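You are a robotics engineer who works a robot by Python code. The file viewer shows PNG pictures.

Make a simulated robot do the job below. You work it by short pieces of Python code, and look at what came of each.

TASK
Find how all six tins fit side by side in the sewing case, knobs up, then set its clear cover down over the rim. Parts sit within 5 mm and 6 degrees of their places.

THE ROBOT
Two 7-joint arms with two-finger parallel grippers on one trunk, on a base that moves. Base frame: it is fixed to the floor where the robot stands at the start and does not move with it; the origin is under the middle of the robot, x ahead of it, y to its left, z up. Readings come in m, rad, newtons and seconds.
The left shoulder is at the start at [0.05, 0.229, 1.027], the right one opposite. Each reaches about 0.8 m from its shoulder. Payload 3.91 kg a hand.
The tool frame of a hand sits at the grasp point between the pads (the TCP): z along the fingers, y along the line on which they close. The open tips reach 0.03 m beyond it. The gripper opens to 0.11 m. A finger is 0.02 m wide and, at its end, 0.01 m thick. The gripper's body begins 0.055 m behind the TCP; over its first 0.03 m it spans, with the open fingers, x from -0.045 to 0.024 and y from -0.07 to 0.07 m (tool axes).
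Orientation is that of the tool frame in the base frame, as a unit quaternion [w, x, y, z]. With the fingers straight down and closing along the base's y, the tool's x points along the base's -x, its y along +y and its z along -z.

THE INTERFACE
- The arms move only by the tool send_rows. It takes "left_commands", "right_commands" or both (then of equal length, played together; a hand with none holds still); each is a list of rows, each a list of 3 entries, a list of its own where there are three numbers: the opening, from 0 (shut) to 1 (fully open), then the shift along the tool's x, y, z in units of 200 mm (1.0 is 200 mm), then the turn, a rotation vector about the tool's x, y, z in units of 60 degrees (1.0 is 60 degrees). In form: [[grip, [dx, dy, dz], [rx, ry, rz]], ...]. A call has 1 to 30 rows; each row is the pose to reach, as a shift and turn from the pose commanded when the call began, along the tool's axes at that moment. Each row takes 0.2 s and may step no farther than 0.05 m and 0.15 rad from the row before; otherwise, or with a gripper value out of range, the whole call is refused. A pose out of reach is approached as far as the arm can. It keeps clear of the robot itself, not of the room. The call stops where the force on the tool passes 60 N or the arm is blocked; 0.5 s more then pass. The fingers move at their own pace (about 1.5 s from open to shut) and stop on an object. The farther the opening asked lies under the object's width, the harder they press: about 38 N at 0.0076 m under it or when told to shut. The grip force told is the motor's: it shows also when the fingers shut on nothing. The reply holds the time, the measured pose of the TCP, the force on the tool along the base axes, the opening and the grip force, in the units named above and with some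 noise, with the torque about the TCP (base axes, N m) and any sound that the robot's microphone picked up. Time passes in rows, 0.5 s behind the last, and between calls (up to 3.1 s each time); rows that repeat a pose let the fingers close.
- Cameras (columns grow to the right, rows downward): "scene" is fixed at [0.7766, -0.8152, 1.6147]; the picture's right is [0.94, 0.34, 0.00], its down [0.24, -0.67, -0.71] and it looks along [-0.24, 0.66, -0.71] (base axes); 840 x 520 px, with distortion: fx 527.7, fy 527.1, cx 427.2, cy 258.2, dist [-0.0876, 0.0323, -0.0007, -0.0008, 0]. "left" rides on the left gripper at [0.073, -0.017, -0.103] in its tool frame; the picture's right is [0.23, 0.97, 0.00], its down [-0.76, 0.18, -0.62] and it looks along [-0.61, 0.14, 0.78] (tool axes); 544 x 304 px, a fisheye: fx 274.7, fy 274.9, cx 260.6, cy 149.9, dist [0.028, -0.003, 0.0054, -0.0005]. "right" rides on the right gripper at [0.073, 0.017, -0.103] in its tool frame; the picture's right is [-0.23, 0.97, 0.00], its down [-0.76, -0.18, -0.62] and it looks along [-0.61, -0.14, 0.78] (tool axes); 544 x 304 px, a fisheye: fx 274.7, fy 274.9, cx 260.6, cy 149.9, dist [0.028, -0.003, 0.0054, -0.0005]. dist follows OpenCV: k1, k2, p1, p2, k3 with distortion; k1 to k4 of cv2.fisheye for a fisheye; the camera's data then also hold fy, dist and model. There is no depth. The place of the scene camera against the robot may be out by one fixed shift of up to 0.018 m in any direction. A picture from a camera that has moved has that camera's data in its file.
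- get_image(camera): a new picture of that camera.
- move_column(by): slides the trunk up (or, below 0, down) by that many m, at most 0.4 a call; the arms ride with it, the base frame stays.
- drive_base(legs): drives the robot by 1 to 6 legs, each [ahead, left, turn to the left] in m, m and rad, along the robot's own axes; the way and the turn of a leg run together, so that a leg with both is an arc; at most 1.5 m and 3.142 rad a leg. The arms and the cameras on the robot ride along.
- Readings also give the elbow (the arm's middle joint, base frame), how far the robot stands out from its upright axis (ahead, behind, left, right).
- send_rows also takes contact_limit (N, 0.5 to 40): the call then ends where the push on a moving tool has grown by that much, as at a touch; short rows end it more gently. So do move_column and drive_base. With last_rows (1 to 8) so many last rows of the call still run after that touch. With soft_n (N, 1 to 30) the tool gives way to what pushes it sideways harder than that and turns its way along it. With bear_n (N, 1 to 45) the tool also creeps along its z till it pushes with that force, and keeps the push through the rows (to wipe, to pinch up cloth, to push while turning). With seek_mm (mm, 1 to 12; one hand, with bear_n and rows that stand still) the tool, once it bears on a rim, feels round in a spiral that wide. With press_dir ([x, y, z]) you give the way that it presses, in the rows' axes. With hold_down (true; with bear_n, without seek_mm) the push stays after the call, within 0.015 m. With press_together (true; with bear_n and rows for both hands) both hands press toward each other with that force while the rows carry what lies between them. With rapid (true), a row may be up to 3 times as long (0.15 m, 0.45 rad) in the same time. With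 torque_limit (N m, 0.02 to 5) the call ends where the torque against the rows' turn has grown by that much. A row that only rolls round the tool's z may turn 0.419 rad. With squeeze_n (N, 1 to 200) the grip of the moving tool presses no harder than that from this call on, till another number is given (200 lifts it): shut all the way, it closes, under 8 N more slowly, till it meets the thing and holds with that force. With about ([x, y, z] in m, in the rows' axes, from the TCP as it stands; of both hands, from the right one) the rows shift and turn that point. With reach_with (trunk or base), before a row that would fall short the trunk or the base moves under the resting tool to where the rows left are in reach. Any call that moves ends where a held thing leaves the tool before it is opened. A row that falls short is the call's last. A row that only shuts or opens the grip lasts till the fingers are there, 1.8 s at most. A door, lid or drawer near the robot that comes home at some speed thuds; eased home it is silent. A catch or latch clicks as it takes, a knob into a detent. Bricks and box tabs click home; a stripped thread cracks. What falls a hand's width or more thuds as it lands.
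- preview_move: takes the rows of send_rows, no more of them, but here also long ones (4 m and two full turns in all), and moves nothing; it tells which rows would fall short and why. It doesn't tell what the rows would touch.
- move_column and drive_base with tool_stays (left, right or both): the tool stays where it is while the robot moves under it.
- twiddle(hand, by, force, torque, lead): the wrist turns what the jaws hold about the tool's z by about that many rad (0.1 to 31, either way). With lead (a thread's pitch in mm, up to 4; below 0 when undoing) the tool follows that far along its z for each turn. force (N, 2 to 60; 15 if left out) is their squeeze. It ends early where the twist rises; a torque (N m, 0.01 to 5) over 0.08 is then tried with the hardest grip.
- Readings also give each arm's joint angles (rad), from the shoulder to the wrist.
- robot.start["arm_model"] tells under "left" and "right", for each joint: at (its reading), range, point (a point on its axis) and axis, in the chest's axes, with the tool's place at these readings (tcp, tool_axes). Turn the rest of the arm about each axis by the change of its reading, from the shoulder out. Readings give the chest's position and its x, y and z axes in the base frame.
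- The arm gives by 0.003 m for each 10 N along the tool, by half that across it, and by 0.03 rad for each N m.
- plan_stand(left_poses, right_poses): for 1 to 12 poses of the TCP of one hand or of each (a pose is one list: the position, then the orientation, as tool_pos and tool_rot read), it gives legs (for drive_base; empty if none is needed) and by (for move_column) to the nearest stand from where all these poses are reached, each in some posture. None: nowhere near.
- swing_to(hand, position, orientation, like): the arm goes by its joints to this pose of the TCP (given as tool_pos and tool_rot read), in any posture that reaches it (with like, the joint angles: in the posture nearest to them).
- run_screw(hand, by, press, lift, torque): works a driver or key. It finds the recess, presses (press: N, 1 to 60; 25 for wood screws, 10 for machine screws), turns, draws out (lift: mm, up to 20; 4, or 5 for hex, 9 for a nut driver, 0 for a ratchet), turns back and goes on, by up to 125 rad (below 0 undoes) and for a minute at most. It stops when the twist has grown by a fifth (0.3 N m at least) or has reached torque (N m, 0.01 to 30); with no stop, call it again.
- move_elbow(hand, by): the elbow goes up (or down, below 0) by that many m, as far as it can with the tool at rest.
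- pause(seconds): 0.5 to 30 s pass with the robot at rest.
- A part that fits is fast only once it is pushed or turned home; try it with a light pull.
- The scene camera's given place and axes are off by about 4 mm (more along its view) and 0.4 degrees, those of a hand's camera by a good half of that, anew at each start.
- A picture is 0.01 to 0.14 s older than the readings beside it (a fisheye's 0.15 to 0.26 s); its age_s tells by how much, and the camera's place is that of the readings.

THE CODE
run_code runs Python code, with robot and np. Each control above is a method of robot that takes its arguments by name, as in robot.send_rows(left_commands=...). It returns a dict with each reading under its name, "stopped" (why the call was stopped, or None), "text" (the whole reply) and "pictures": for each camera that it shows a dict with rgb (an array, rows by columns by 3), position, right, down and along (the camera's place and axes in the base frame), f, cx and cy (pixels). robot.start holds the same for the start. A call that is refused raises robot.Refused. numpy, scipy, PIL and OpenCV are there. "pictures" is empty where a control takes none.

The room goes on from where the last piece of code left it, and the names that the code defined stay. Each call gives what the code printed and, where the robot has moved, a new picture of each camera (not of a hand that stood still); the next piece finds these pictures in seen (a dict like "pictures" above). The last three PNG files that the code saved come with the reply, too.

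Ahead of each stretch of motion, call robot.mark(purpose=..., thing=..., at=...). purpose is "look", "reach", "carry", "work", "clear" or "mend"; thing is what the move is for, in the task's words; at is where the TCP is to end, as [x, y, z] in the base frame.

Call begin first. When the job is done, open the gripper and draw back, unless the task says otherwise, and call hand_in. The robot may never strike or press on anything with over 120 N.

Request:
begin()

```text
The code runs in /workdir/runs/start0.
time: 0.0
left_tool_pos: [0.3849, 0.1633, 1.1201]
left_tool_rot: [0.0, 0.0, 1.0, -0.001]
left_ft_force: [0.0, 0.0, 0.5]
left_torque: [0.04, 0.02, 0.02]
left_grip_width: 0.1102
left_grasp_force: 0.0
left_joint angles: [2.159, 0.653, -1.412, 1.655, 2.128, -2.011, 1.169]
left_elbow: [0.2646, 0.4037, 1.1702]
right_tool_pos: [0.2964, -0.4907, 1.0944]
right_tool_rot: [0.0, -0.001, 1.0, -0.001]
right_ft_force: [0.7, -0.6, 0.3]
right_torque: [-0.01, 0.03, 0.01]
right_grip_width: 0.1096
right_grasp_force: 0.0
right_joint angles: [1.958, -0.077, 1.107, 1.658, 1.103, 1.988, 1.367]
right_elbow: [0.3342, -0.2226, 1.1536]
trunk travel left (down, up): [-0.247, 0.256]
robot x, y, heading: [0.0025, -0.0012, -0.005]
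stands out: [0.429, 0.295, 0.468, 0.562]
chest position: [-0.0008, 0.0003, 1.028]
chest axes: [[1.0, 0.0, 0.0], [0.0, 1.0, 0.0], [0.0, 0.0, 1.0]]
at 0 s; pictures: scene, right, left
```

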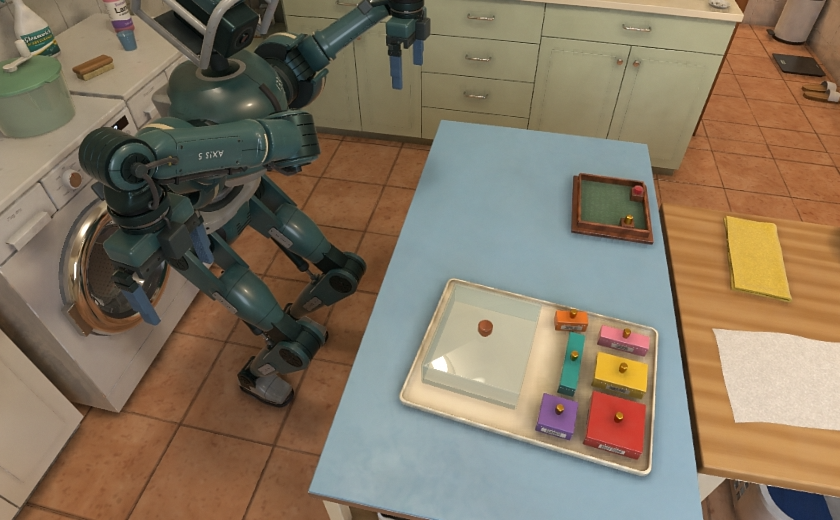

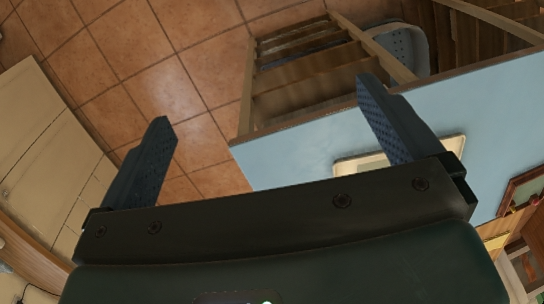

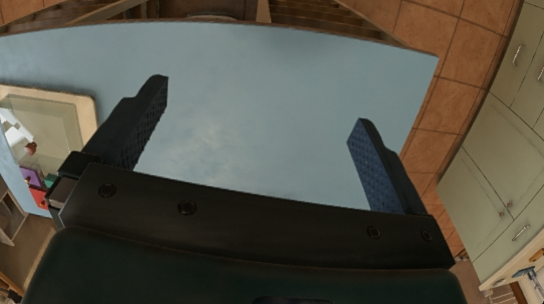

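```python
from PIL import Image
import cv2
print(robot.start.keys())
s=robot.get_image(camera="scene")
print(s.keys()); p=s['pictures']['scene']
print({k:v for k,v in p.items() if k!='rgb'})
im=Image.fromarray(p['rgb'])
im.crop((380,260,680,490)).resize((1500,1150),Image.LANCZOS).save('a.png')
im.crop((550,155,680,260)).resize((1300,1050),Image.LANCZOS).save('b.png')
print(robot.start['arm_model'])
for k in ['left','right']:
    print({a:v for a,v in robot.start['pictures'][k].items() if a!='rgb'})
```

```text
dict_keys(['stopped', 'text', 'time', 'left_tool_pos', 'left_tool_rot', 'left_ft_force', 'left_torque', 'left_grip_width', 'left_grasp_force', 'left_joint angles', 'left_elbow', 'right_tool_pos', 'right_tool_rot', 'right_ft_force', 'right_torque', 'right_grip_width', 'right_grasp_force', 'right_joint angles', 'right_elbow', 'trunk travel left (down, up)', 'robot x, y, heading', 'stands out', 'chest position', 'chest axes', 'pictures', 'arm_model'])
dict_keys(['stopped', 'text', 'taken', 'pictures'])
{'position': array([ 0.7766, -0.8152,  1.6147]), 'right': array([0.94  , 0.3411, 0.    ]), 'down': array([ 0.2415, -0.6654, -0.7063]), 'along': array([-0.241 ,  0.6639, -0.7079]), 'f': 527.7, 'cx': 427.2, 'cy': 258.2, 'fy': 527.1, 'dist': array([-0.0876,  0.0323, -0.0007, -0.0008,  0.    ]), 'model': 'radial', 'age_s': 0.027}
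{'left': {'at': [2.15827, 0.6531, -1.4118, 1.65387, 2.12686, -2.0101, 1.16885], 'range': [[-1.15192, 2.96706], [-0.40143, 2.56563], [-2.56563, 2.56563], [0.03491, 2.51327], [-2.86234, 2.86234], [-2.00713, 2.00713], [-3.00197, 3.00197]], 'point': [[0.05, 0.1646, 0.0], [0.05, 0.229, 0.0], [0.1115, 0.2855, 0.0409], [0.2632, 0.4017, 0.1457], [0.3111, 0.3327, 0.1962], [0.3836, 0.1629, 0.2831], [0.3836, 0.1629, 0.2281]], 'axis': [[0.0, -1.0, 0.0], [-0.5542, 0.0, 0.8324], [-0.6611, -0.6077, -0.4401], [0.6273, -0.1257, -0.7686], [-0.3554, 0.8319, -0.4262], [-0.9197, -0.3927, 0.0004], [-0.0001, 0.0011, 1.0]], 'slides': [False, False, False, False, False, False, False], 'tcp': [0.3837, 0.1627, 0.0931], 'tool_axes': [[-1.0, -0.0016, 0.0], [-0.0016, 1.0, -0.0011], [0.0001, -0.0011, -1.0]]}, 'right': {'at': [1.95808, -0.07679, 1.10706, 1.65806, 1.10235, 1.9881, 1.36694], 'range': [[-1.15192, 2.96706], [-0.40143, 2.56563], [-2.56563, 2.56563], [0.03491, 2.51327], [-2.86234, 2.86234], [-2.00713, 2.00713], [-3.00197, 3.00197]], 'point': [[0.05, -0.1646, 0.0], [0.05, -0.229, 0.0], [0.1359, -0.2219, 0.035], [0.3341, -0.2231, 0.1255], [0.3345, -0.309, 0.1728], [0.2966, -0.4916, 0.2555], [0.2967, -0.4916, 0.2005]], 'axis': [[0.0, -1.0, 0.0], [0.3777, 0.0, -0.9259], [0.9232, 0.0767, 0.3766], [0.3696, -0.446, -0.8152], [-0.1855, -0.895, 0.4056], [0.9793, -0.2026, 0.0009], [0.0008, -0.0006, -1.0]], 'slides': [False, False, False, False, False, False, False], 'tcp': [0.2968, -0.4917, 0.0655], 'tool_axes': [[-1.0, 0.0, -0.0008], [0.0, 1.0, -0.0006], [0.0008, -0.0006, -1.0]]}}
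{'position': array([0.3101, 0.1446, 1.2237]), 'right': array([-0.2297,  0.9733, -0.0019]), 'down': array([0.7611, 0.1808, 0.6229]), 'along': array([ 0.6066,  0.1417, -0.7823]), 'f': 274.7, 'cx': 260.6, 'cy': 149.9, 'fy': 274.9, 'dist': array([ 0.028 , -0.003 ,  0.0054, -0.0005]), 'model': 'fisheye', 'age_s': 0.206}
{'position': array([ 0.225 , -0.4752,  1.1967]), 'right': array([0.2277, 0.9737, 0.    ]), 'down': array([ 0.761 , -0.1779,  0.6238]), 'along': array([ 0.6076, -0.142 , -0.7815]), 'f': 274.7, 'cx': 260.6, 'cy': 149.9, 'fy': 274.9, 'dist': array([ 0.028 , -0.003 ,  0.0054, -0.0005]), 'model': 'fisheye', 'age_s': 0.179}
at 0 s; pictures: a.png, b.png
```

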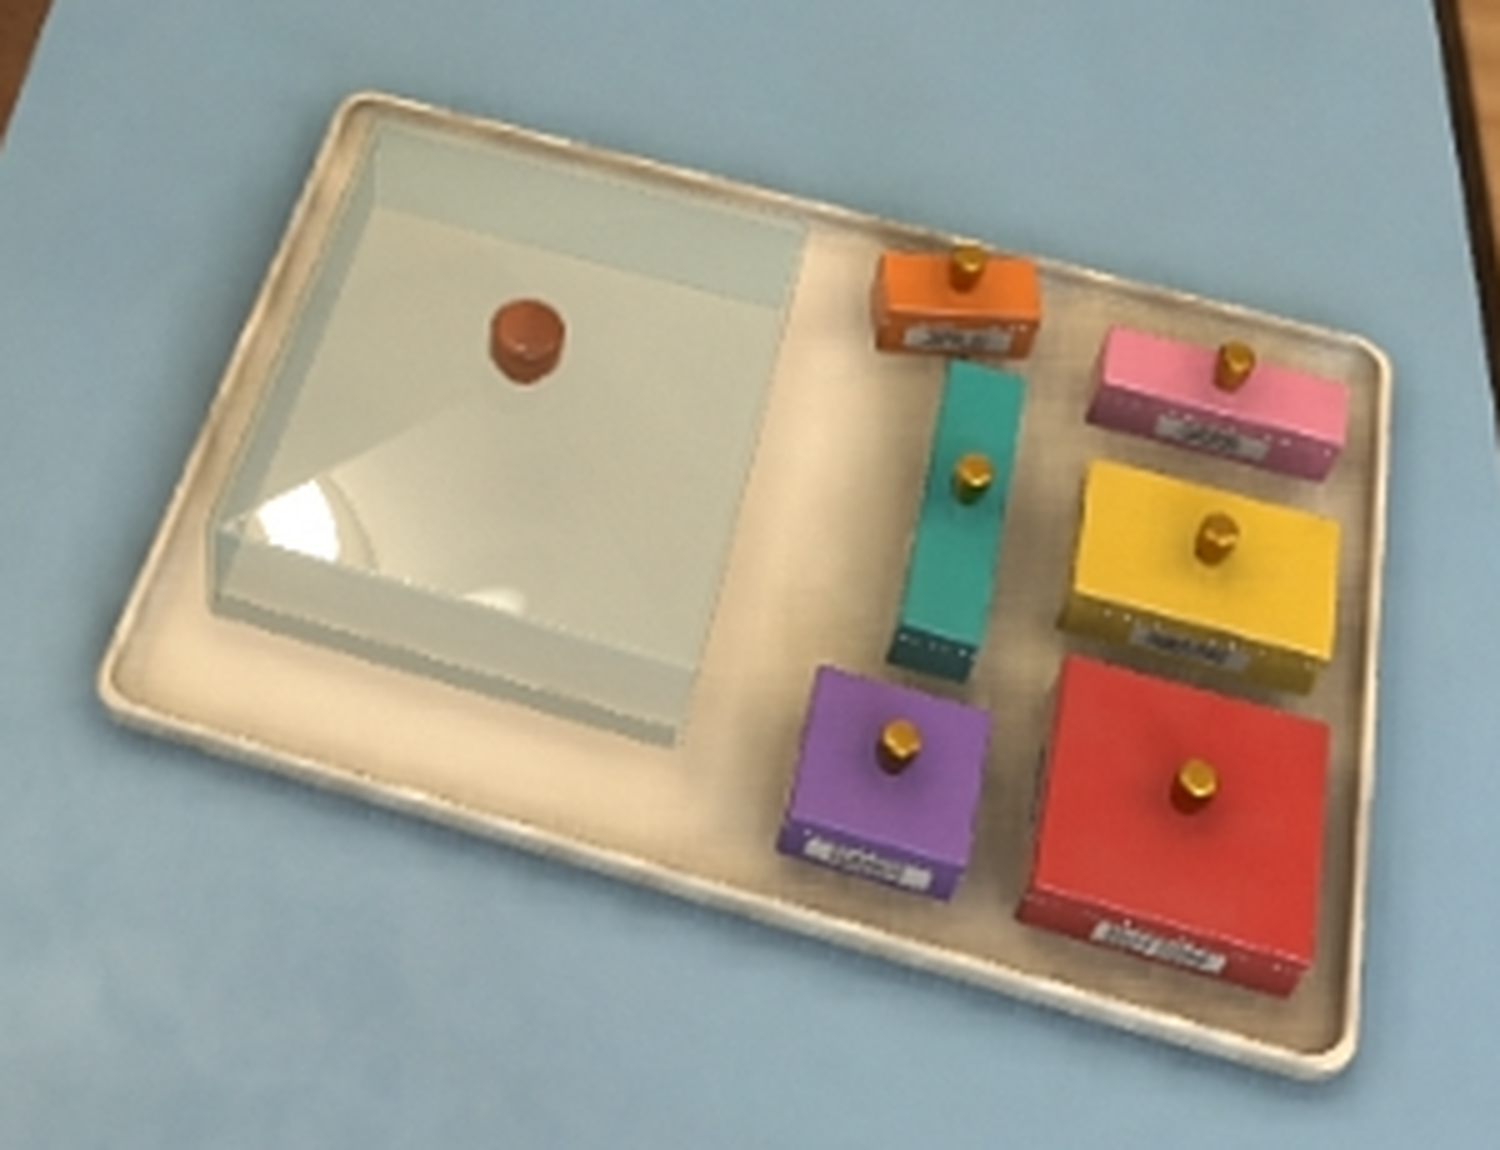

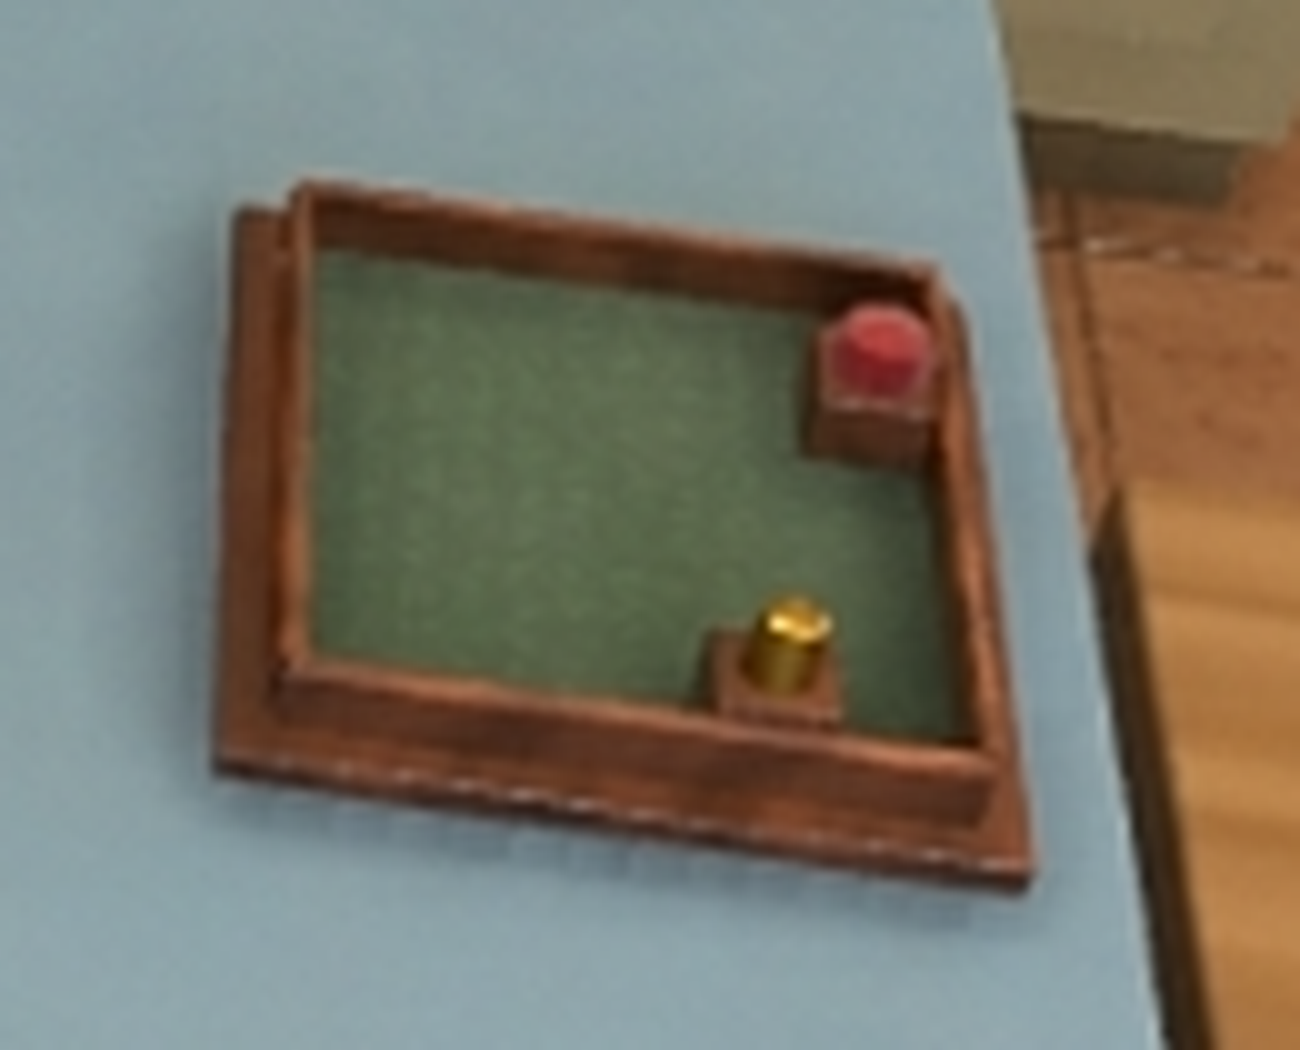

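```python
def K(p): return np.array([[p['f'],0,p['cx']],[0,p['fy'],p['cy']],[0,0,1.]])
def Rc(p):
    R=np.array([p['right'],p['down'],p['along']],float)
    u,_,vt=np.linalg.svd(R); return u@vt
def ray(p,uv):
    uv=np.array(uv,float).reshape(-1,1,2)
    if p['model']=='fisheye': n=cv2.fisheye.undistortPoints(uv,K(p),np.array(p['dist'],float))
    else: n=cv2.undistortPointsIter(uv,K(p),np.array(p['dist'],float),None,None,(3,50,1e-10))
    n=n.reshape(-1,2); d=np.c_[n,np.ones(len(n))]@Rc(p)
    return d/np.linalg.norm(d,axis=1)[:,None]
def proj(p,X):
    X=np.array(X,float).reshape(-1,3); c=(X-p['position'])@Rc(p).T
    if p['model']=='fisheye':
        r=np.hypot(c[:,0],c[:,1]); th=np.arctan2(r,c[:,2]); k=p['dist']
        td=th*(1+k[0]*th**2+k[1]*th**4+k[2]*th**6+k[3]*th**8)
        return np.c_[p['f']*td*c[:,0]/np.maximum(r,1e-12)+p['cx'],p['fy']*td*c[:,1]/np.maximum(r,1e-12)+p['cy']]
    return cv2.projectPoints(c,np.zeros(3),np.zeros(3),K(p),np.array(p['dist'],float))[0].reshape(-1,2)
def onz(p,uv,z):
    d=ray(p,uv); t=(z-p['position'][2])/d[:,2]; return p['position']+d*t[:,None]
def tri(obs):
    A=np.zeros((3,3));b=np.zeros(3)
    for p,uv in obs:
        d=ray(p,uv)[0];M=np.eye(3)-np.outer(d,d);A+=M;b+=M@p['position']
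    X=np.linalg.solve(A,b)
    return X,[np.round(proj(p,X)[0]-uv,1) for p,uv in obs]
def avg(cam,n=8):
    ps=[robot.get_image(camera=cam)['pictures'][cam] for _ in range(n)]
    q=dict(ps[-1]); q['rgb']=np.mean([a['rgb'].astype(float) for a in ps],0).round().astype(np.uint8)
    for k in ['position','right','down','along']: q[k]=np.mean([a[k] for a in ps],0)
    return q
def zoom(p,box,s,name,pts=None,lines=None,grid=True,gamma=1):
    x0,y0,x1,y1=box
    a=p['rgb'][y0:y1,x0:x1]
    if gamma!=1: a=(255*(a/255.)**gamma).astype(np.uint8)
    a=cv2.resize(a,None,fx=s,fy=s,interpolation=cv2.INTER_CUBIC).copy()
    T=lambda u,v:(int(round((u-x0+.5)*s-.5)),int(round((v-y0+.5)*s-.5)))
    if grid:
        for u in range((x0//10+1)*10,x1,10):
            cv2.line(a,(T(u,0)[0],0),(T(u,0)[0],8),(255,255,255),1)
            if u%20==0: cv2.putText(a,str(u),(T(u,0)[0]-12,22),0,.45,(255,255,255),1)
        for v in range((y0//10+1)*10,y1,10):
            cv2.line(a,(0,T(0,v)[1]),(8,T(0,v)[1]),(255,255,255),1)
            if v%20==0: cv2.putText(a,str(v),(10,T(0,v)[1]+4),0,.45,(255,255,255),1)
    if lines is not None:
        for L in lines:
            L=np.array([T(*q) for q in L],np.int32); cv2.polylines(a,[L],False,(0,255,255),1,cv2.LINE_AA)
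    if pts is not None:
        for q in pts: cv2.drawMarker(a,T(*q),(0,0,255),cv2.MARKER_CROSS,10,1)
    Image.fromarray(a).save(name)
S0=avg('scene');L0=avg('left');R0=avg('right')
print(tri([(S0,(442,120)),(L0,(438,57))]))
print(tri([(S0,(309,490)),(R0,(229,146))]))
zoom(L0,(0,60,140,240),6,'a.png')
zoom(R0,(200,40,544,280),4,'b.png')
zoom(L0,(300,0,544,200),5,'c.png')
```

```text
(array([0.3573308 , 0.45924805, 0.82978848]), [array([-0.6,  0.4]), array([0.4, 1.2])])
(array([ 0.50348947, -0.59415171,  0.81361875]), [array([-2.1,  1.6]), array([2. , 0.6])])
at 0 s; pictures: a.png, b.png, c.png
```

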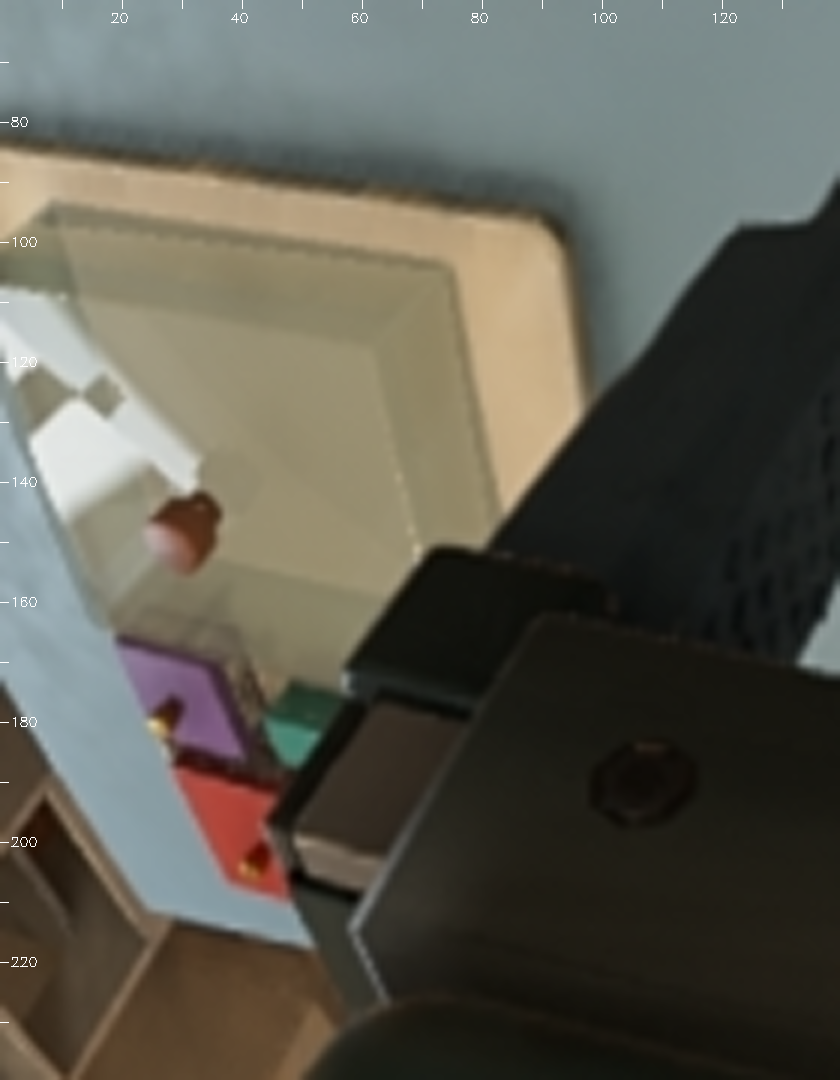

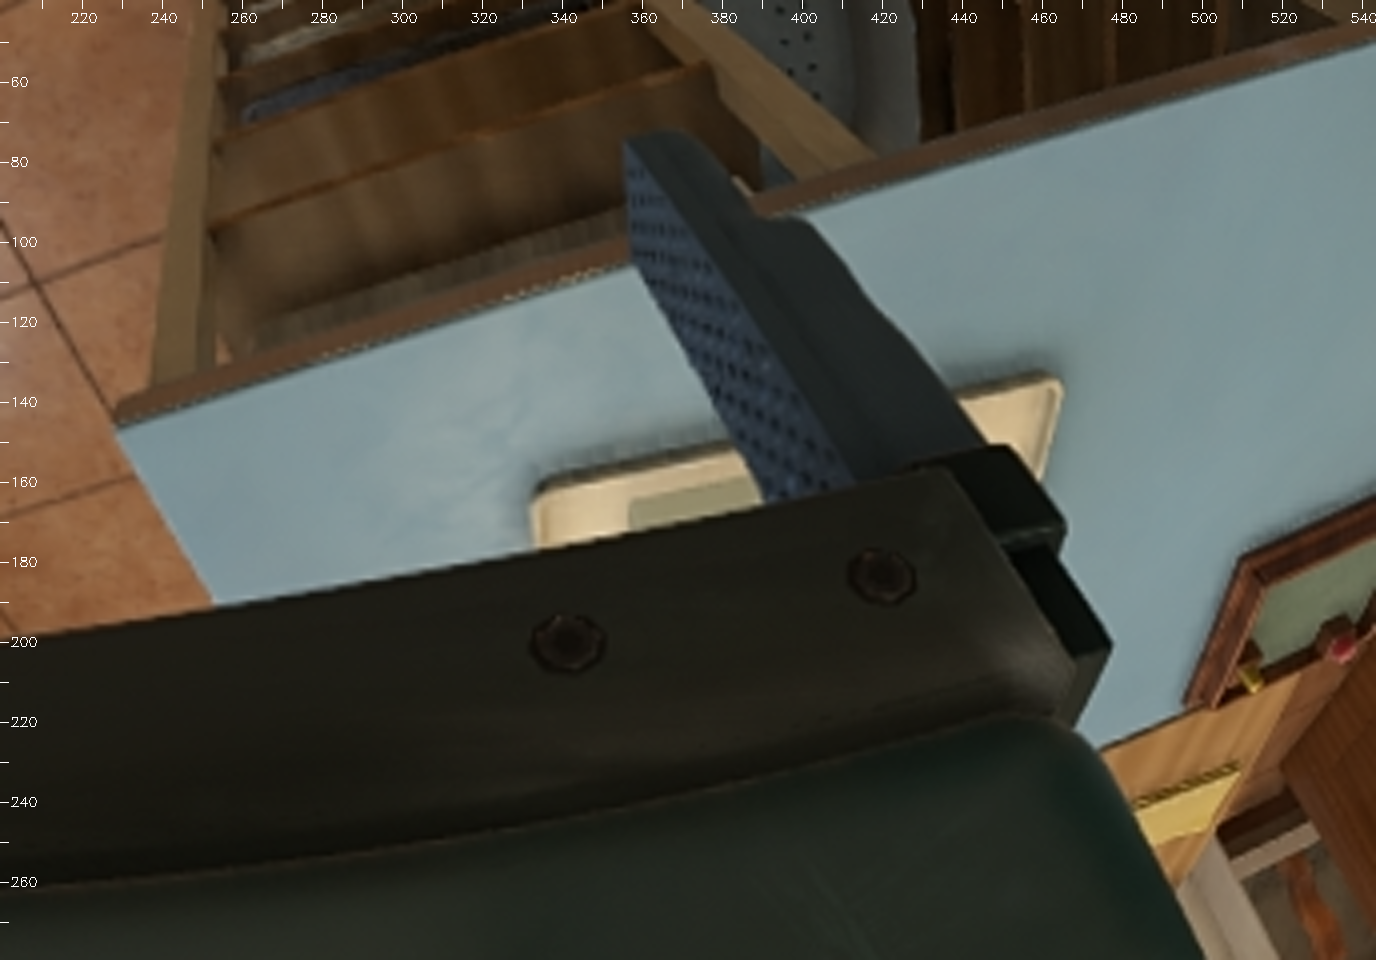

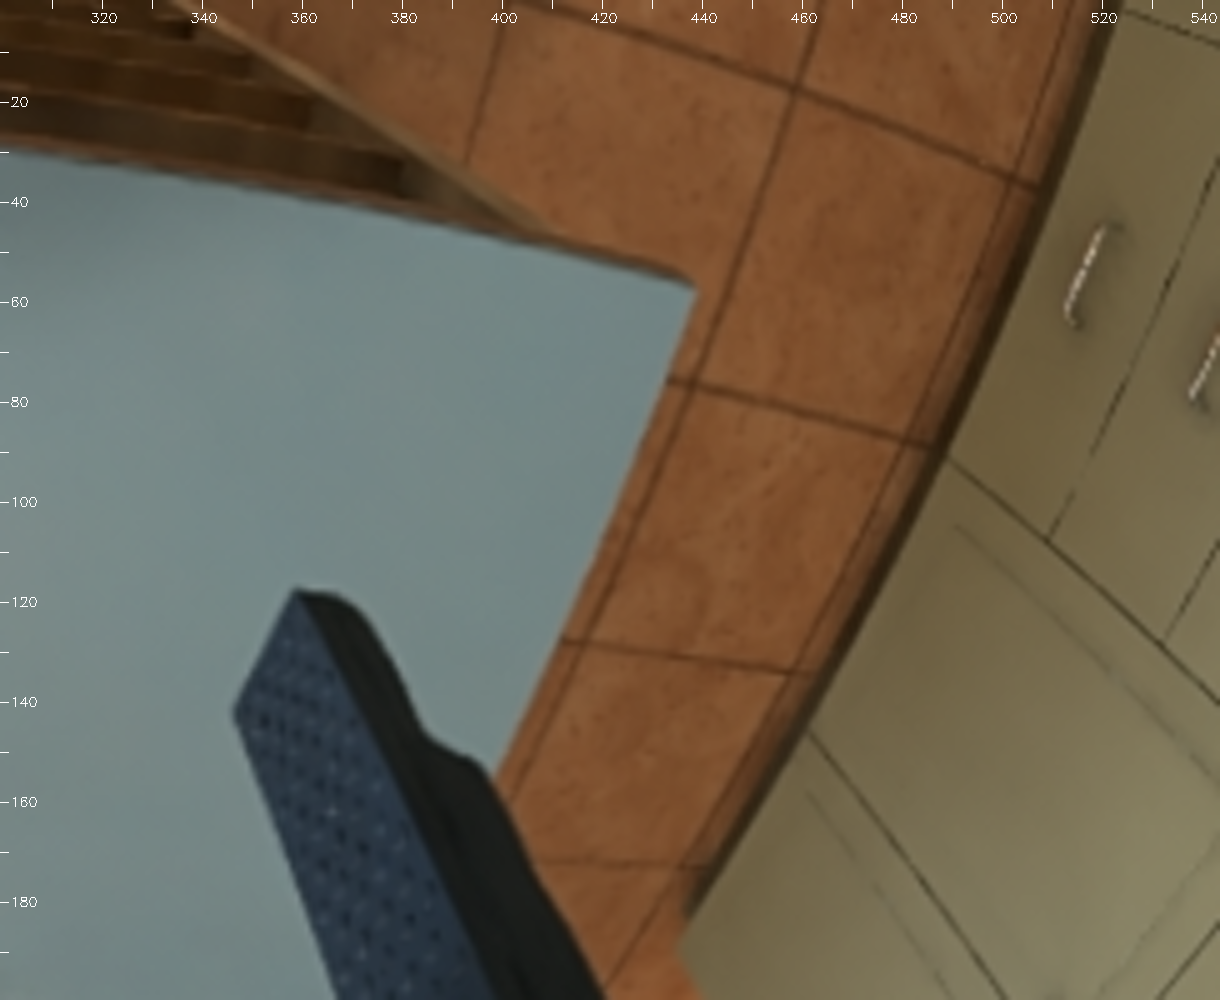

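```python
np.set_printoptions(precision=4,suppress=True,linewidth=160)
A=lambda L:[(380+x/5-.5,260+y/5-.5) for x,y in L]
B=lambda L:[(550+x/10-.5,155+y/10-.5) for x,y in L]
tops={'orange':[(881,252),(1036,260),(1040,317),(886,309)],
'pink':[(1111,325),(1347,382),(1340,445),(1100,386)],
'teal':[(948,360),(1026,373),(978,647),(899,626)],
'yellow':[(1090,460),(1339,520),(1332,657),(1073,592)],
'purple':[(820,665),(993,709),(966,866),(787,818)],
'red':[(1067,657),(1330,726),(1310,963),(1033,884)]}
for k,v in tops.items():
    P=onz(S0,A(v),0.85)
    e=np.roll(P,-1,0)-P
    print(k,P.mean(0),np.linalg.norm(e,axis=1),np.degrees(np.arctan2(e[:,1],e[:,0])))
for k,v,z in [('rim out',[(298,182),(940,266),(995,765),(281,668)],.85),('plate',[(235,208),(960,300),(1035,870),(213,755)],.828),('rim in',[(315,195),(925,277),(975,750),(305,655)],.85),('post1',[(825,320),(925,330),(938,412),(820,402)],.85),('post2',[(718,633),(835,648),(843,720),(718,708)],.85)]:
    P=onz(S0,B(v),z)
    e=np.roll(P,-1,0)-P
    print(k,P.mean(0),np.linalg.norm(e,axis=1),np.degrees(np.arctan2(e[:,1],e[:,0])));print(P)
P=onz(S0,A([(378,118),(808,226),(697,668),(207,527)]),.88);e=np.roll(P,-1,0)-P
print('cover',P.mean(0),np.linalg.norm(e,axis=1),np.degrees(np.arctan2(e[:,1],e[:,0])))
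print(onz(S0,[(442,120),(647,144),(703,519),(309,490)],.82))
def ortho(p,x0,x1,y0,y1,z,res=0.0005):
    xs=np.arange(x1,x0,-res);ys=np.arange(y1,y0,-res)
    X,Y=np.meshgrid(xs,ys,indexing='ij')
    uv=proj(p,np.c_[X.ravel(),Y.ravel(),np.full(X.size,z)]).reshape(*X.shape,2).astype(np.float32)
    return cv2.remap(p['rgb'],uv[...,0],uv[...,1],cv2.INTER_CUBIC)
Image.fromarray(ortho(S0,.3,1.1,-.6,.5,.85,0.0008)).save('a.png')
```

```text
orange [ 0.8207 -0.1501  0.85  ] [0.0583 0.0273 0.0568 0.0272] [  15.7611  -78.8738 -164.2619  104.2079]
pink [ 0.9191 -0.1642  0.85  ] [0.0855 0.0296 0.0853 0.0295] [   1.6008  -91.1285 -178.4402   89.3459]
teal [ 0.8371 -0.2439  0.85  ] [0.0281 0.1193 0.0264 0.1164] [   7.4018  -89.2396 -178.4644   91.481 ]
yellow [ 0.921  -0.2407  0.85  ] [0.0864 0.0568 0.0863 0.0566] [   2.2176  -88.3788 -177.9483   91.6882]
purple [ 0.8319 -0.3543  0.85  ] [0.057  0.0581 0.0566 0.0579] [   2.5399  -89.1815 -177.7026   91.234 ]
red [ 0.9237 -0.338   0.85  ] [0.086  0.0857 0.0851 0.0849] [   1.5433  -89.6932 -179.0098   90.9265]
rim out [0.8565 0.2288 0.85  ] [0.1562 0.1867 0.1562 0.1876] [   7.9732  -83.0003 -171.6916   97.0063]
[[0.7678 0.3109 0.85  ]
 [0.9225 0.3326 0.85  ]
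 [0.9452 0.1472 0.85  ]
 [0.7906 0.1247 0.85  ]]
plate [0.857  0.2343 0.828 ] [0.1803 0.2127 0.1815 0.2116] [   8.4135  -82.363  -171.9111   97.3226]
[[0.754  0.3263 0.828 ]
 [0.9323 0.3527 0.828 ]
 [0.9606 0.1419 0.828 ]
 [0.7809 0.1164 0.828 ]]
rim in [0.8569 0.2288 0.85  ] [0.148  0.1771 0.147  0.1774] [   7.6372  -83.0302 -172.2467   97.3071]
[[0.7725 0.3069 0.85  ]
 [0.9192 0.3266 0.85  ]
 [0.9407 0.1508 0.85  ]
 [0.7951 0.131  0.85  ]]
post1 [0.9103 0.2858 0.85  ] [0.024  0.0324 0.0279 0.0335] [  11.247   -81.2317 -167.2256   92.1445]
[[0.897  0.2998 0.85  ]
 [0.9205 0.3045 0.85  ]
 [0.9254 0.2725 0.85  ]
 [0.8983 0.2663 0.85  ]]
post2 [0.897  0.1606 0.85  ] [0.026  0.0248 0.0275 0.0263] [   8.909   -81.7656 -168.1085   95.069 ]
[[0.8826 0.1713 0.85  ]
 [0.9083 0.1754 0.85  ]
 [0.9119 0.1508 0.85  ]
 [0.8849 0.1451 0.85  ]]
cover [ 0.6817 -0.2652  0.88  ] [0.1634 0.1919 0.164  0.1921] [   0.907   -88.951  -179.0412   90.8804]
[[ 0.353   0.4781  0.82  ]
 [ 0.9277  0.5604  0.82  ]
 [ 1.0702 -0.4399  0.82  ]
 [ 0.5074 -0.5926  0.82  ]]
at 0 s; pictures: a.png
```

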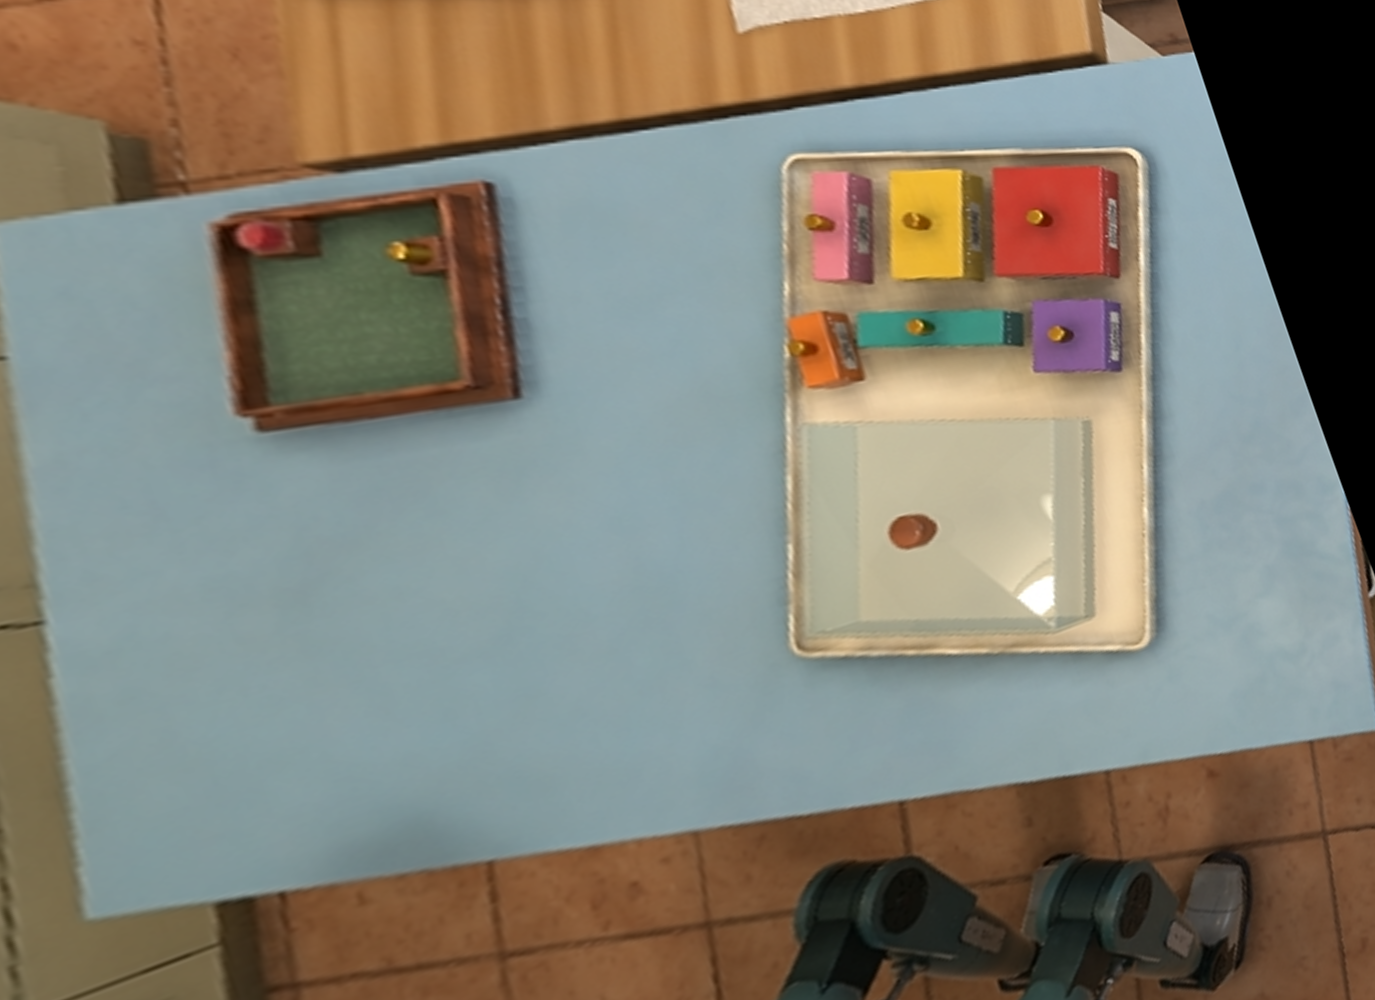

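```python
sizes={'red':(3,3),'yellow':(3,2),'purple':(2,2),'teal':(1,4),'pink':(3,1),'orange':(2,1)}
sols=[]
def rec(occ,left,pl):
    free=[(i,j) for j in range(6) for i in range(5) if (i,j) not in occ]
    if not free: sols.append(dict(pl));return
    i,j=free[0]
    for k in left:
        for w,h in {sizes[k],sizes[k][::-1]}:
            c={(i+a,j+b) for a in range(w) for b in range(h)}
            if i+w<=5 and j+h<=6 and not c&occ: rec(occ|c,[x for x in left if x!=k],pl+[(k,(i,j,w,h))])
rec({(4,5),(3,0)},list(sizes),[])
for s_ in sols:
    g=[['#']*6 for _ in range(5)]
    for k,(i,j,w,h) in s_.items():
        for a in range(w):
            for b in range(h): g[i+a][j+b]={'purple':'V'}.get(k,k[0].upper())
    print('\n'.join(''.join(r[::-1]) for r in g[::-1]),[k for k in s_ if s_[k][2:]!=sizes[k]]);print()
zoom(S0,(150,130,400,420),4,'a.png',gamma=.7)
zoom(S0,(60,0,440,330),3,'b.png',gamma=.7)
zoom(L0,(0,0,544,80),3,'c.png',gamma=.5)
```

```text
#VVPPP
TVVOO#
TYYRRR
TYYRRR
TYYRRR ['pink', 'orange', 'teal']

#YYPPP
TYYOO#
TYYRRR
TVVRRR
TVVRRR ['pink', 'orange', 'teal']

#VVPPP
TVVOO#
TRRRYY
TRRRYY
TRRRYY ['pink', 'orange', 'teal']
at 0 s; pictures: a.png, b.png, c.png
```

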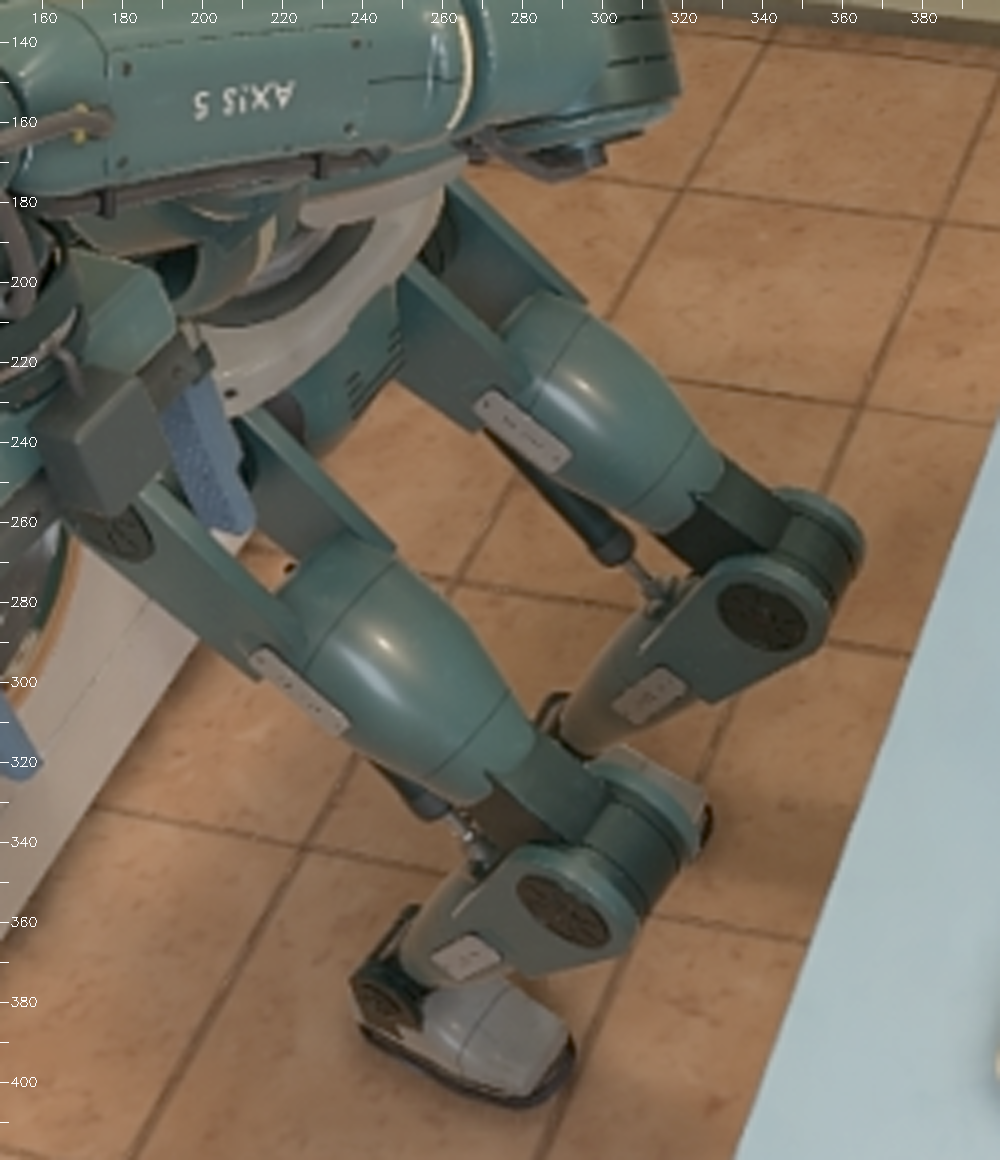

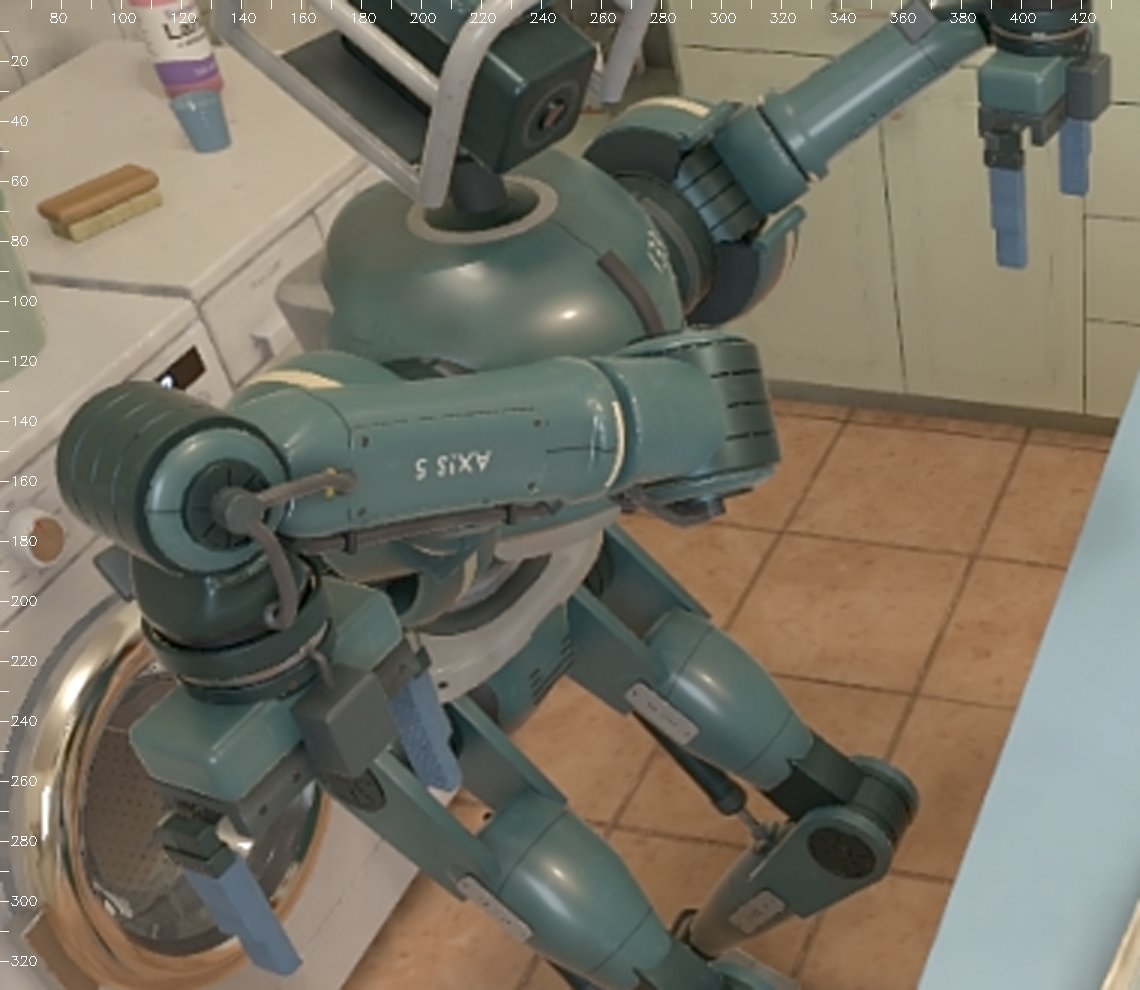

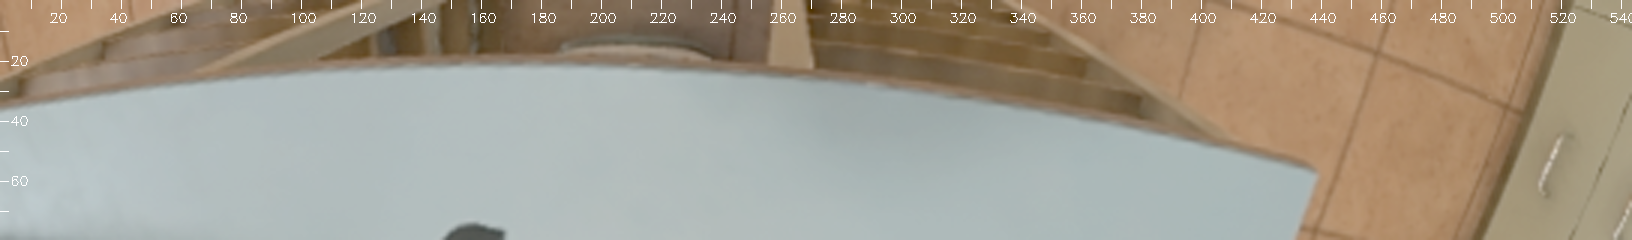

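```python
from scipy.optimize import least_squares
r=least_squares(lambda q:np.r_[proj(S0,[q[0],q[1],q[2]])[0]-(348,273),proj(S0,[q[0],-q[1],q[2]])[0]-(303,343)],[.2,.1,.4]);print('knee',r.x,r.fun)
print('toe',onz(S0,[(293,398),(327,338)],0.01))
# front plane of table
e0=np.array([.353,.478]);e1=np.array([.5074,-.5926]);t=(e0-e1)/np.linalg.norm(e0-e1);n=np.array([t[1],-t[0]]);print(n,np.degrees(np.arctan2(n[1],n[0])),n@e0)
def onfront(p,uv,off):
    d=ray(p,uv);tt=(n@e0+off-n@p['position'][:2])/(d[:,:2]@n);return p['position']+d*tt[:,None]
for off in (.02,.05):
    print(onfront(R0,[(240,130),(252,130),(248,40),(256,40),(402,82),(418,78),(325,12),(333,10)],off))
    print(onfront(L0,[(66,24),(100,20),(255,20),(270,20),(395,44),(410,44)],off))
zoom(R0,(220,0,544,150),5,'a.png',gamma=.6)
print(onz(R0,[(325,11),(250,40)],0))
for z in (.2,.3): print(z,onz(R0,[(365,35),(385,24),(405,21),(425,30),(430,60)],z),onz(L0,[(188,16),(210,13),(232,16)],z))
```

```text
knee [0.173  0.1393 0.4451] [-0.0489 -0.0314  0.0435  0.0278]
toe [[ 0.0294 -0.1043  0.01  ]
 [ 0.0218  0.164   0.01  ]]
[0.9898 0.1427] 8.206510664773065 0.41761567698791885
[[ 0.5272 -0.5895  0.7298]
 [ 0.5233 -0.5626  0.7444]
 [ 0.5288 -0.6007  0.0489]
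 [ 0.5235 -0.564   0.0976]
 [ 0.4785 -0.2524  0.7397]
 [ 0.4736 -0.2179  0.7422]
 [ 0.4793 -0.258   0.0245]
 [ 0.4745 -0.2241  0.0316]]
[[ 0.4775 -0.2453  0.6996]
 [ 0.4653 -0.1605  0.6924]
 [ 0.4193  0.1584  0.6912]
 [ 0.4152  0.1871  0.6785]
 [ 0.3796  0.4336  0.7183]
 [ 0.3717  0.4882  0.6833]]
[[ 0.5592 -0.6016  0.6803]
 [ 0.5549 -0.5718  0.6964]
 [ 0.561  -0.614  -0.0729]
 [ 0.5552 -0.5734 -0.019 ]
 [ 0.5055 -0.2288  0.6913]
 [ 0.4999 -0.1906  0.694 ]
 [ 0.5063 -0.2349 -0.0999]
 [ 0.5009 -0.1975 -0.092 ]]
[[ 0.5232 -0.3516  0.5567]
 [ 0.5076 -0.2436  0.5476]
 [ 0.4491  0.1622  0.5461]
 [ 0.4438  0.1987  0.5298]
 [ 0.3986  0.5124  0.5806]
 [ 0.3885  0.5819  0.536 ]]
[[ 0.4802 -0.2528  0.    ]
 [ 0.5438 -0.5975  0.    ]]
0.2 [[ 0.5512 -0.1483  0.2   ]
 [ 0.5175 -0.0638  0.2   ]
 [ 0.5138  0.0221  0.2   ]
 [ 0.5583  0.1133  0.2   ]
 [ 0.6925  0.1441  0.2   ]] [[ 0.5519 -0.0753  0.2   ]
 [ 0.5269  0.0046  0.2   ]
 [ 0.523   0.0861  0.2   ]]
0.3 [[ 0.5185 -0.1811  0.3   ]
 [ 0.4881 -0.1051  0.3   ]
 [ 0.4848 -0.0278  0.3   ]
 [ 0.5248  0.0543  0.3   ]
 [ 0.6456  0.0819  0.3   ]] [[ 0.5283 -0.0539  0.3   ]
 [ 0.5058  0.0183  0.3   ]
 [ 0.5022  0.0918  0.3   ]]
at 0 s; pictures: a.png
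```

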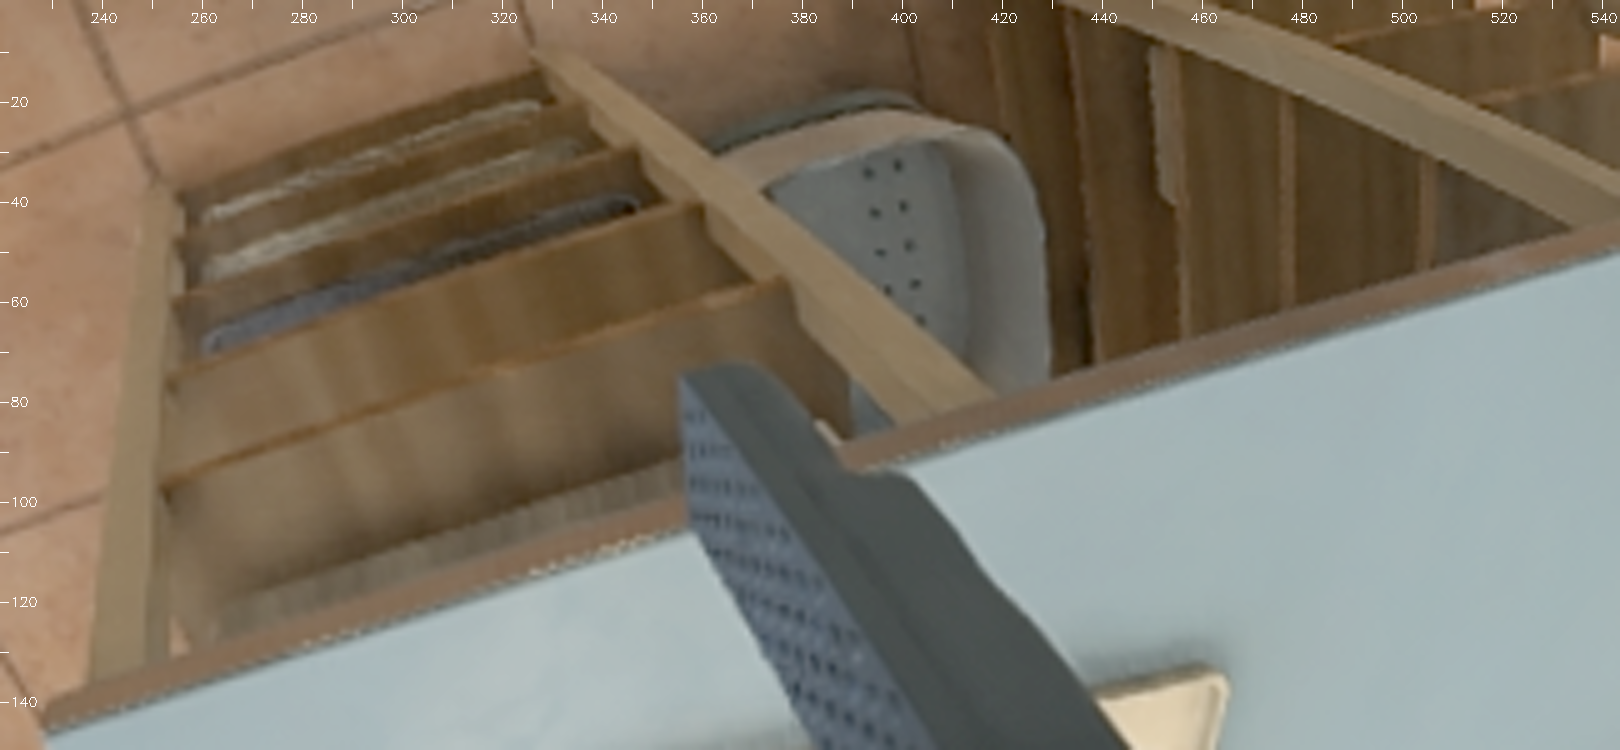

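```python
from scipy.spatial.transform import Rotation as Rot, Slerp
AM=robot.start['arm_model']
def fk(q,h='right'):
    m=AM[h];R=np.eye(3);tt=np.zeros(3);pts=[]
    for i in range(7):
        a=np.array(m['axis'][i]);a=a/np.linalg.norm(a);p_=np.array(m['point'][i]);pts.append(R@p_+tt)
        Ri=Rot.from_rotvec(a*(q[i]-m['at'][i])).as_matrix()
        tt=R@(p_-Ri@p_)+tt;R=R@Ri
    return R@np.array(m['tcp'])+tt,R@np.array(m['tool_axes']).T,pts
def Rz(a): return Rot.from_euler('z',a,degrees=True).as_matrix()
def Rtool(az,tilt=35):
    s,c=np.sin(np.radians(tilt)),np.cos(np.radians(tilt))
    return Rz(az)@np.array([[c,0,s],[0,-1,0],[s,0,-c]]).T
def q2R(q): return Rot.from_quat([q[1],q[2],q[3],q[0]]).as_matrix()
def R2q(R):
    q=Rot.from_matrix(R).as_quat();return [q[3],q[0],q[1],q[2]]
def ik(P,R,q0,base,h='right',w=.003):
    bp,bh=base;Pl=Rz(-bh)@(np.array(P)-bp);Rl=Rz(-bh)@R;rg=np.array(AM[h]['range'])
    def f(q):
        p_,r_,_=fk(q,h);return np.r_[p_-Pl,.2*Rot.from_matrix(r_@Rl.T).as_rotvec(),w*(q-q0)]
    r=least_squares(f,np.clip(q0,rg[:,0]+.03,rg[:,1]-.03),bounds=(rg[:,0]+.02,rg[:,1]-.02));return r.x,np.linalg.norm(r.fun[:6])
base=(np.r_[.26*n+.07*t,1.18],8.2);print(base)
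cc=np.array([.8569,.2288]);cy=7.3
cell=lambda i,j:np.r_[cc+Rz(cy)[:2,:2]@np.array([(i-2)*.029,(j-2.5)*.029]),.87]
T=[('red',(.924,-.338,.87),-5),('redP',cell(1,3),1),('yel',(.921,-.241,.87),0),('yelP',cell(1,.5),6),('pur',(.832,-.354,.87),5),('purP',cell(3.5,3.5),11),('pink',(.919,-.164,.87),-42),('pinkP',cell(4,1),54),('or',(.82,-.15,.87),-35),('orP',cell(3,1.5),47),('teal',(.837,-.244,.87),-42),('tealP',cell(1.5,5),54),('cov',(.68,-.265,.9),0),('covP',(*cc,.92),6)]
q0=np.array(AM['right']['at'])
rng=np.random.default_rng(0);rg=np.array(AM['right']['range'])
R=Rtool(0)
for k in range(10):
    q,e=ik(np.array(T[4][1])-.02*R[:,2],R,q0 if k==0 else rng.uniform(rg[:,0],rg[:,1]),base);print(q.round(2),round(e,4),fk(q)[2][3])
```

```text
(array([0.2473, 0.1064, 1.18  ]), 8.2)
[ 0.91 -0.02  1.24  1.51  2.82  1.51 -1.11] 0.0002 [ 0.2987 -0.2408 -0.1857]
[ 1.29  0.73 -2.55  0.05  0.03  1.2  -0.8 ] 0.1084 [ 0.2749 -0.4272 -0.0814]
[ 1.81 -0.02  2.55  1.57 -2.84  0.25 -2.98] 0.1189 [ 0.3551 -0.234   0.0581]
[ 1.81 -0.02  2.55  1.57 -2.84  0.25 -2.98] 0.1189 [ 0.3551 -0.2341  0.0581]
[-1.11  1.85  0.51  1.51 -1.73  0.4   0.52] 0.0003 [ 0.1424 -0.5244  0.0269]
[ 0.17  0.9   0.1   1.51 -2.29  1.16  0.03] 0.0001 [ 0.1012 -0.4727 -0.1857]
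[ 0.2   0.75  0.24  1.51 -2.41  1.28 -0.09] 0.0002 [ 0.1141 -0.4431 -0.2157]
[-1.11  2.55 -0.21  1.39 -2.84 -0.02 -2.98] 0.186 [ 0.2866 -0.4064  0.0952]
[-1.11  2.55 -0.21  1.39 -2.84 -0.02 -2.98] 0.186 [ 0.2866 -0.4064  0.0951]
[ 0.79  1.39 -1.1   1.51  1.23 -0.68 -2.76] 0.0002 [ 0.1081 -0.5309 -0.0448]
at 0 s; pictures: none, as the robot has not moved
```

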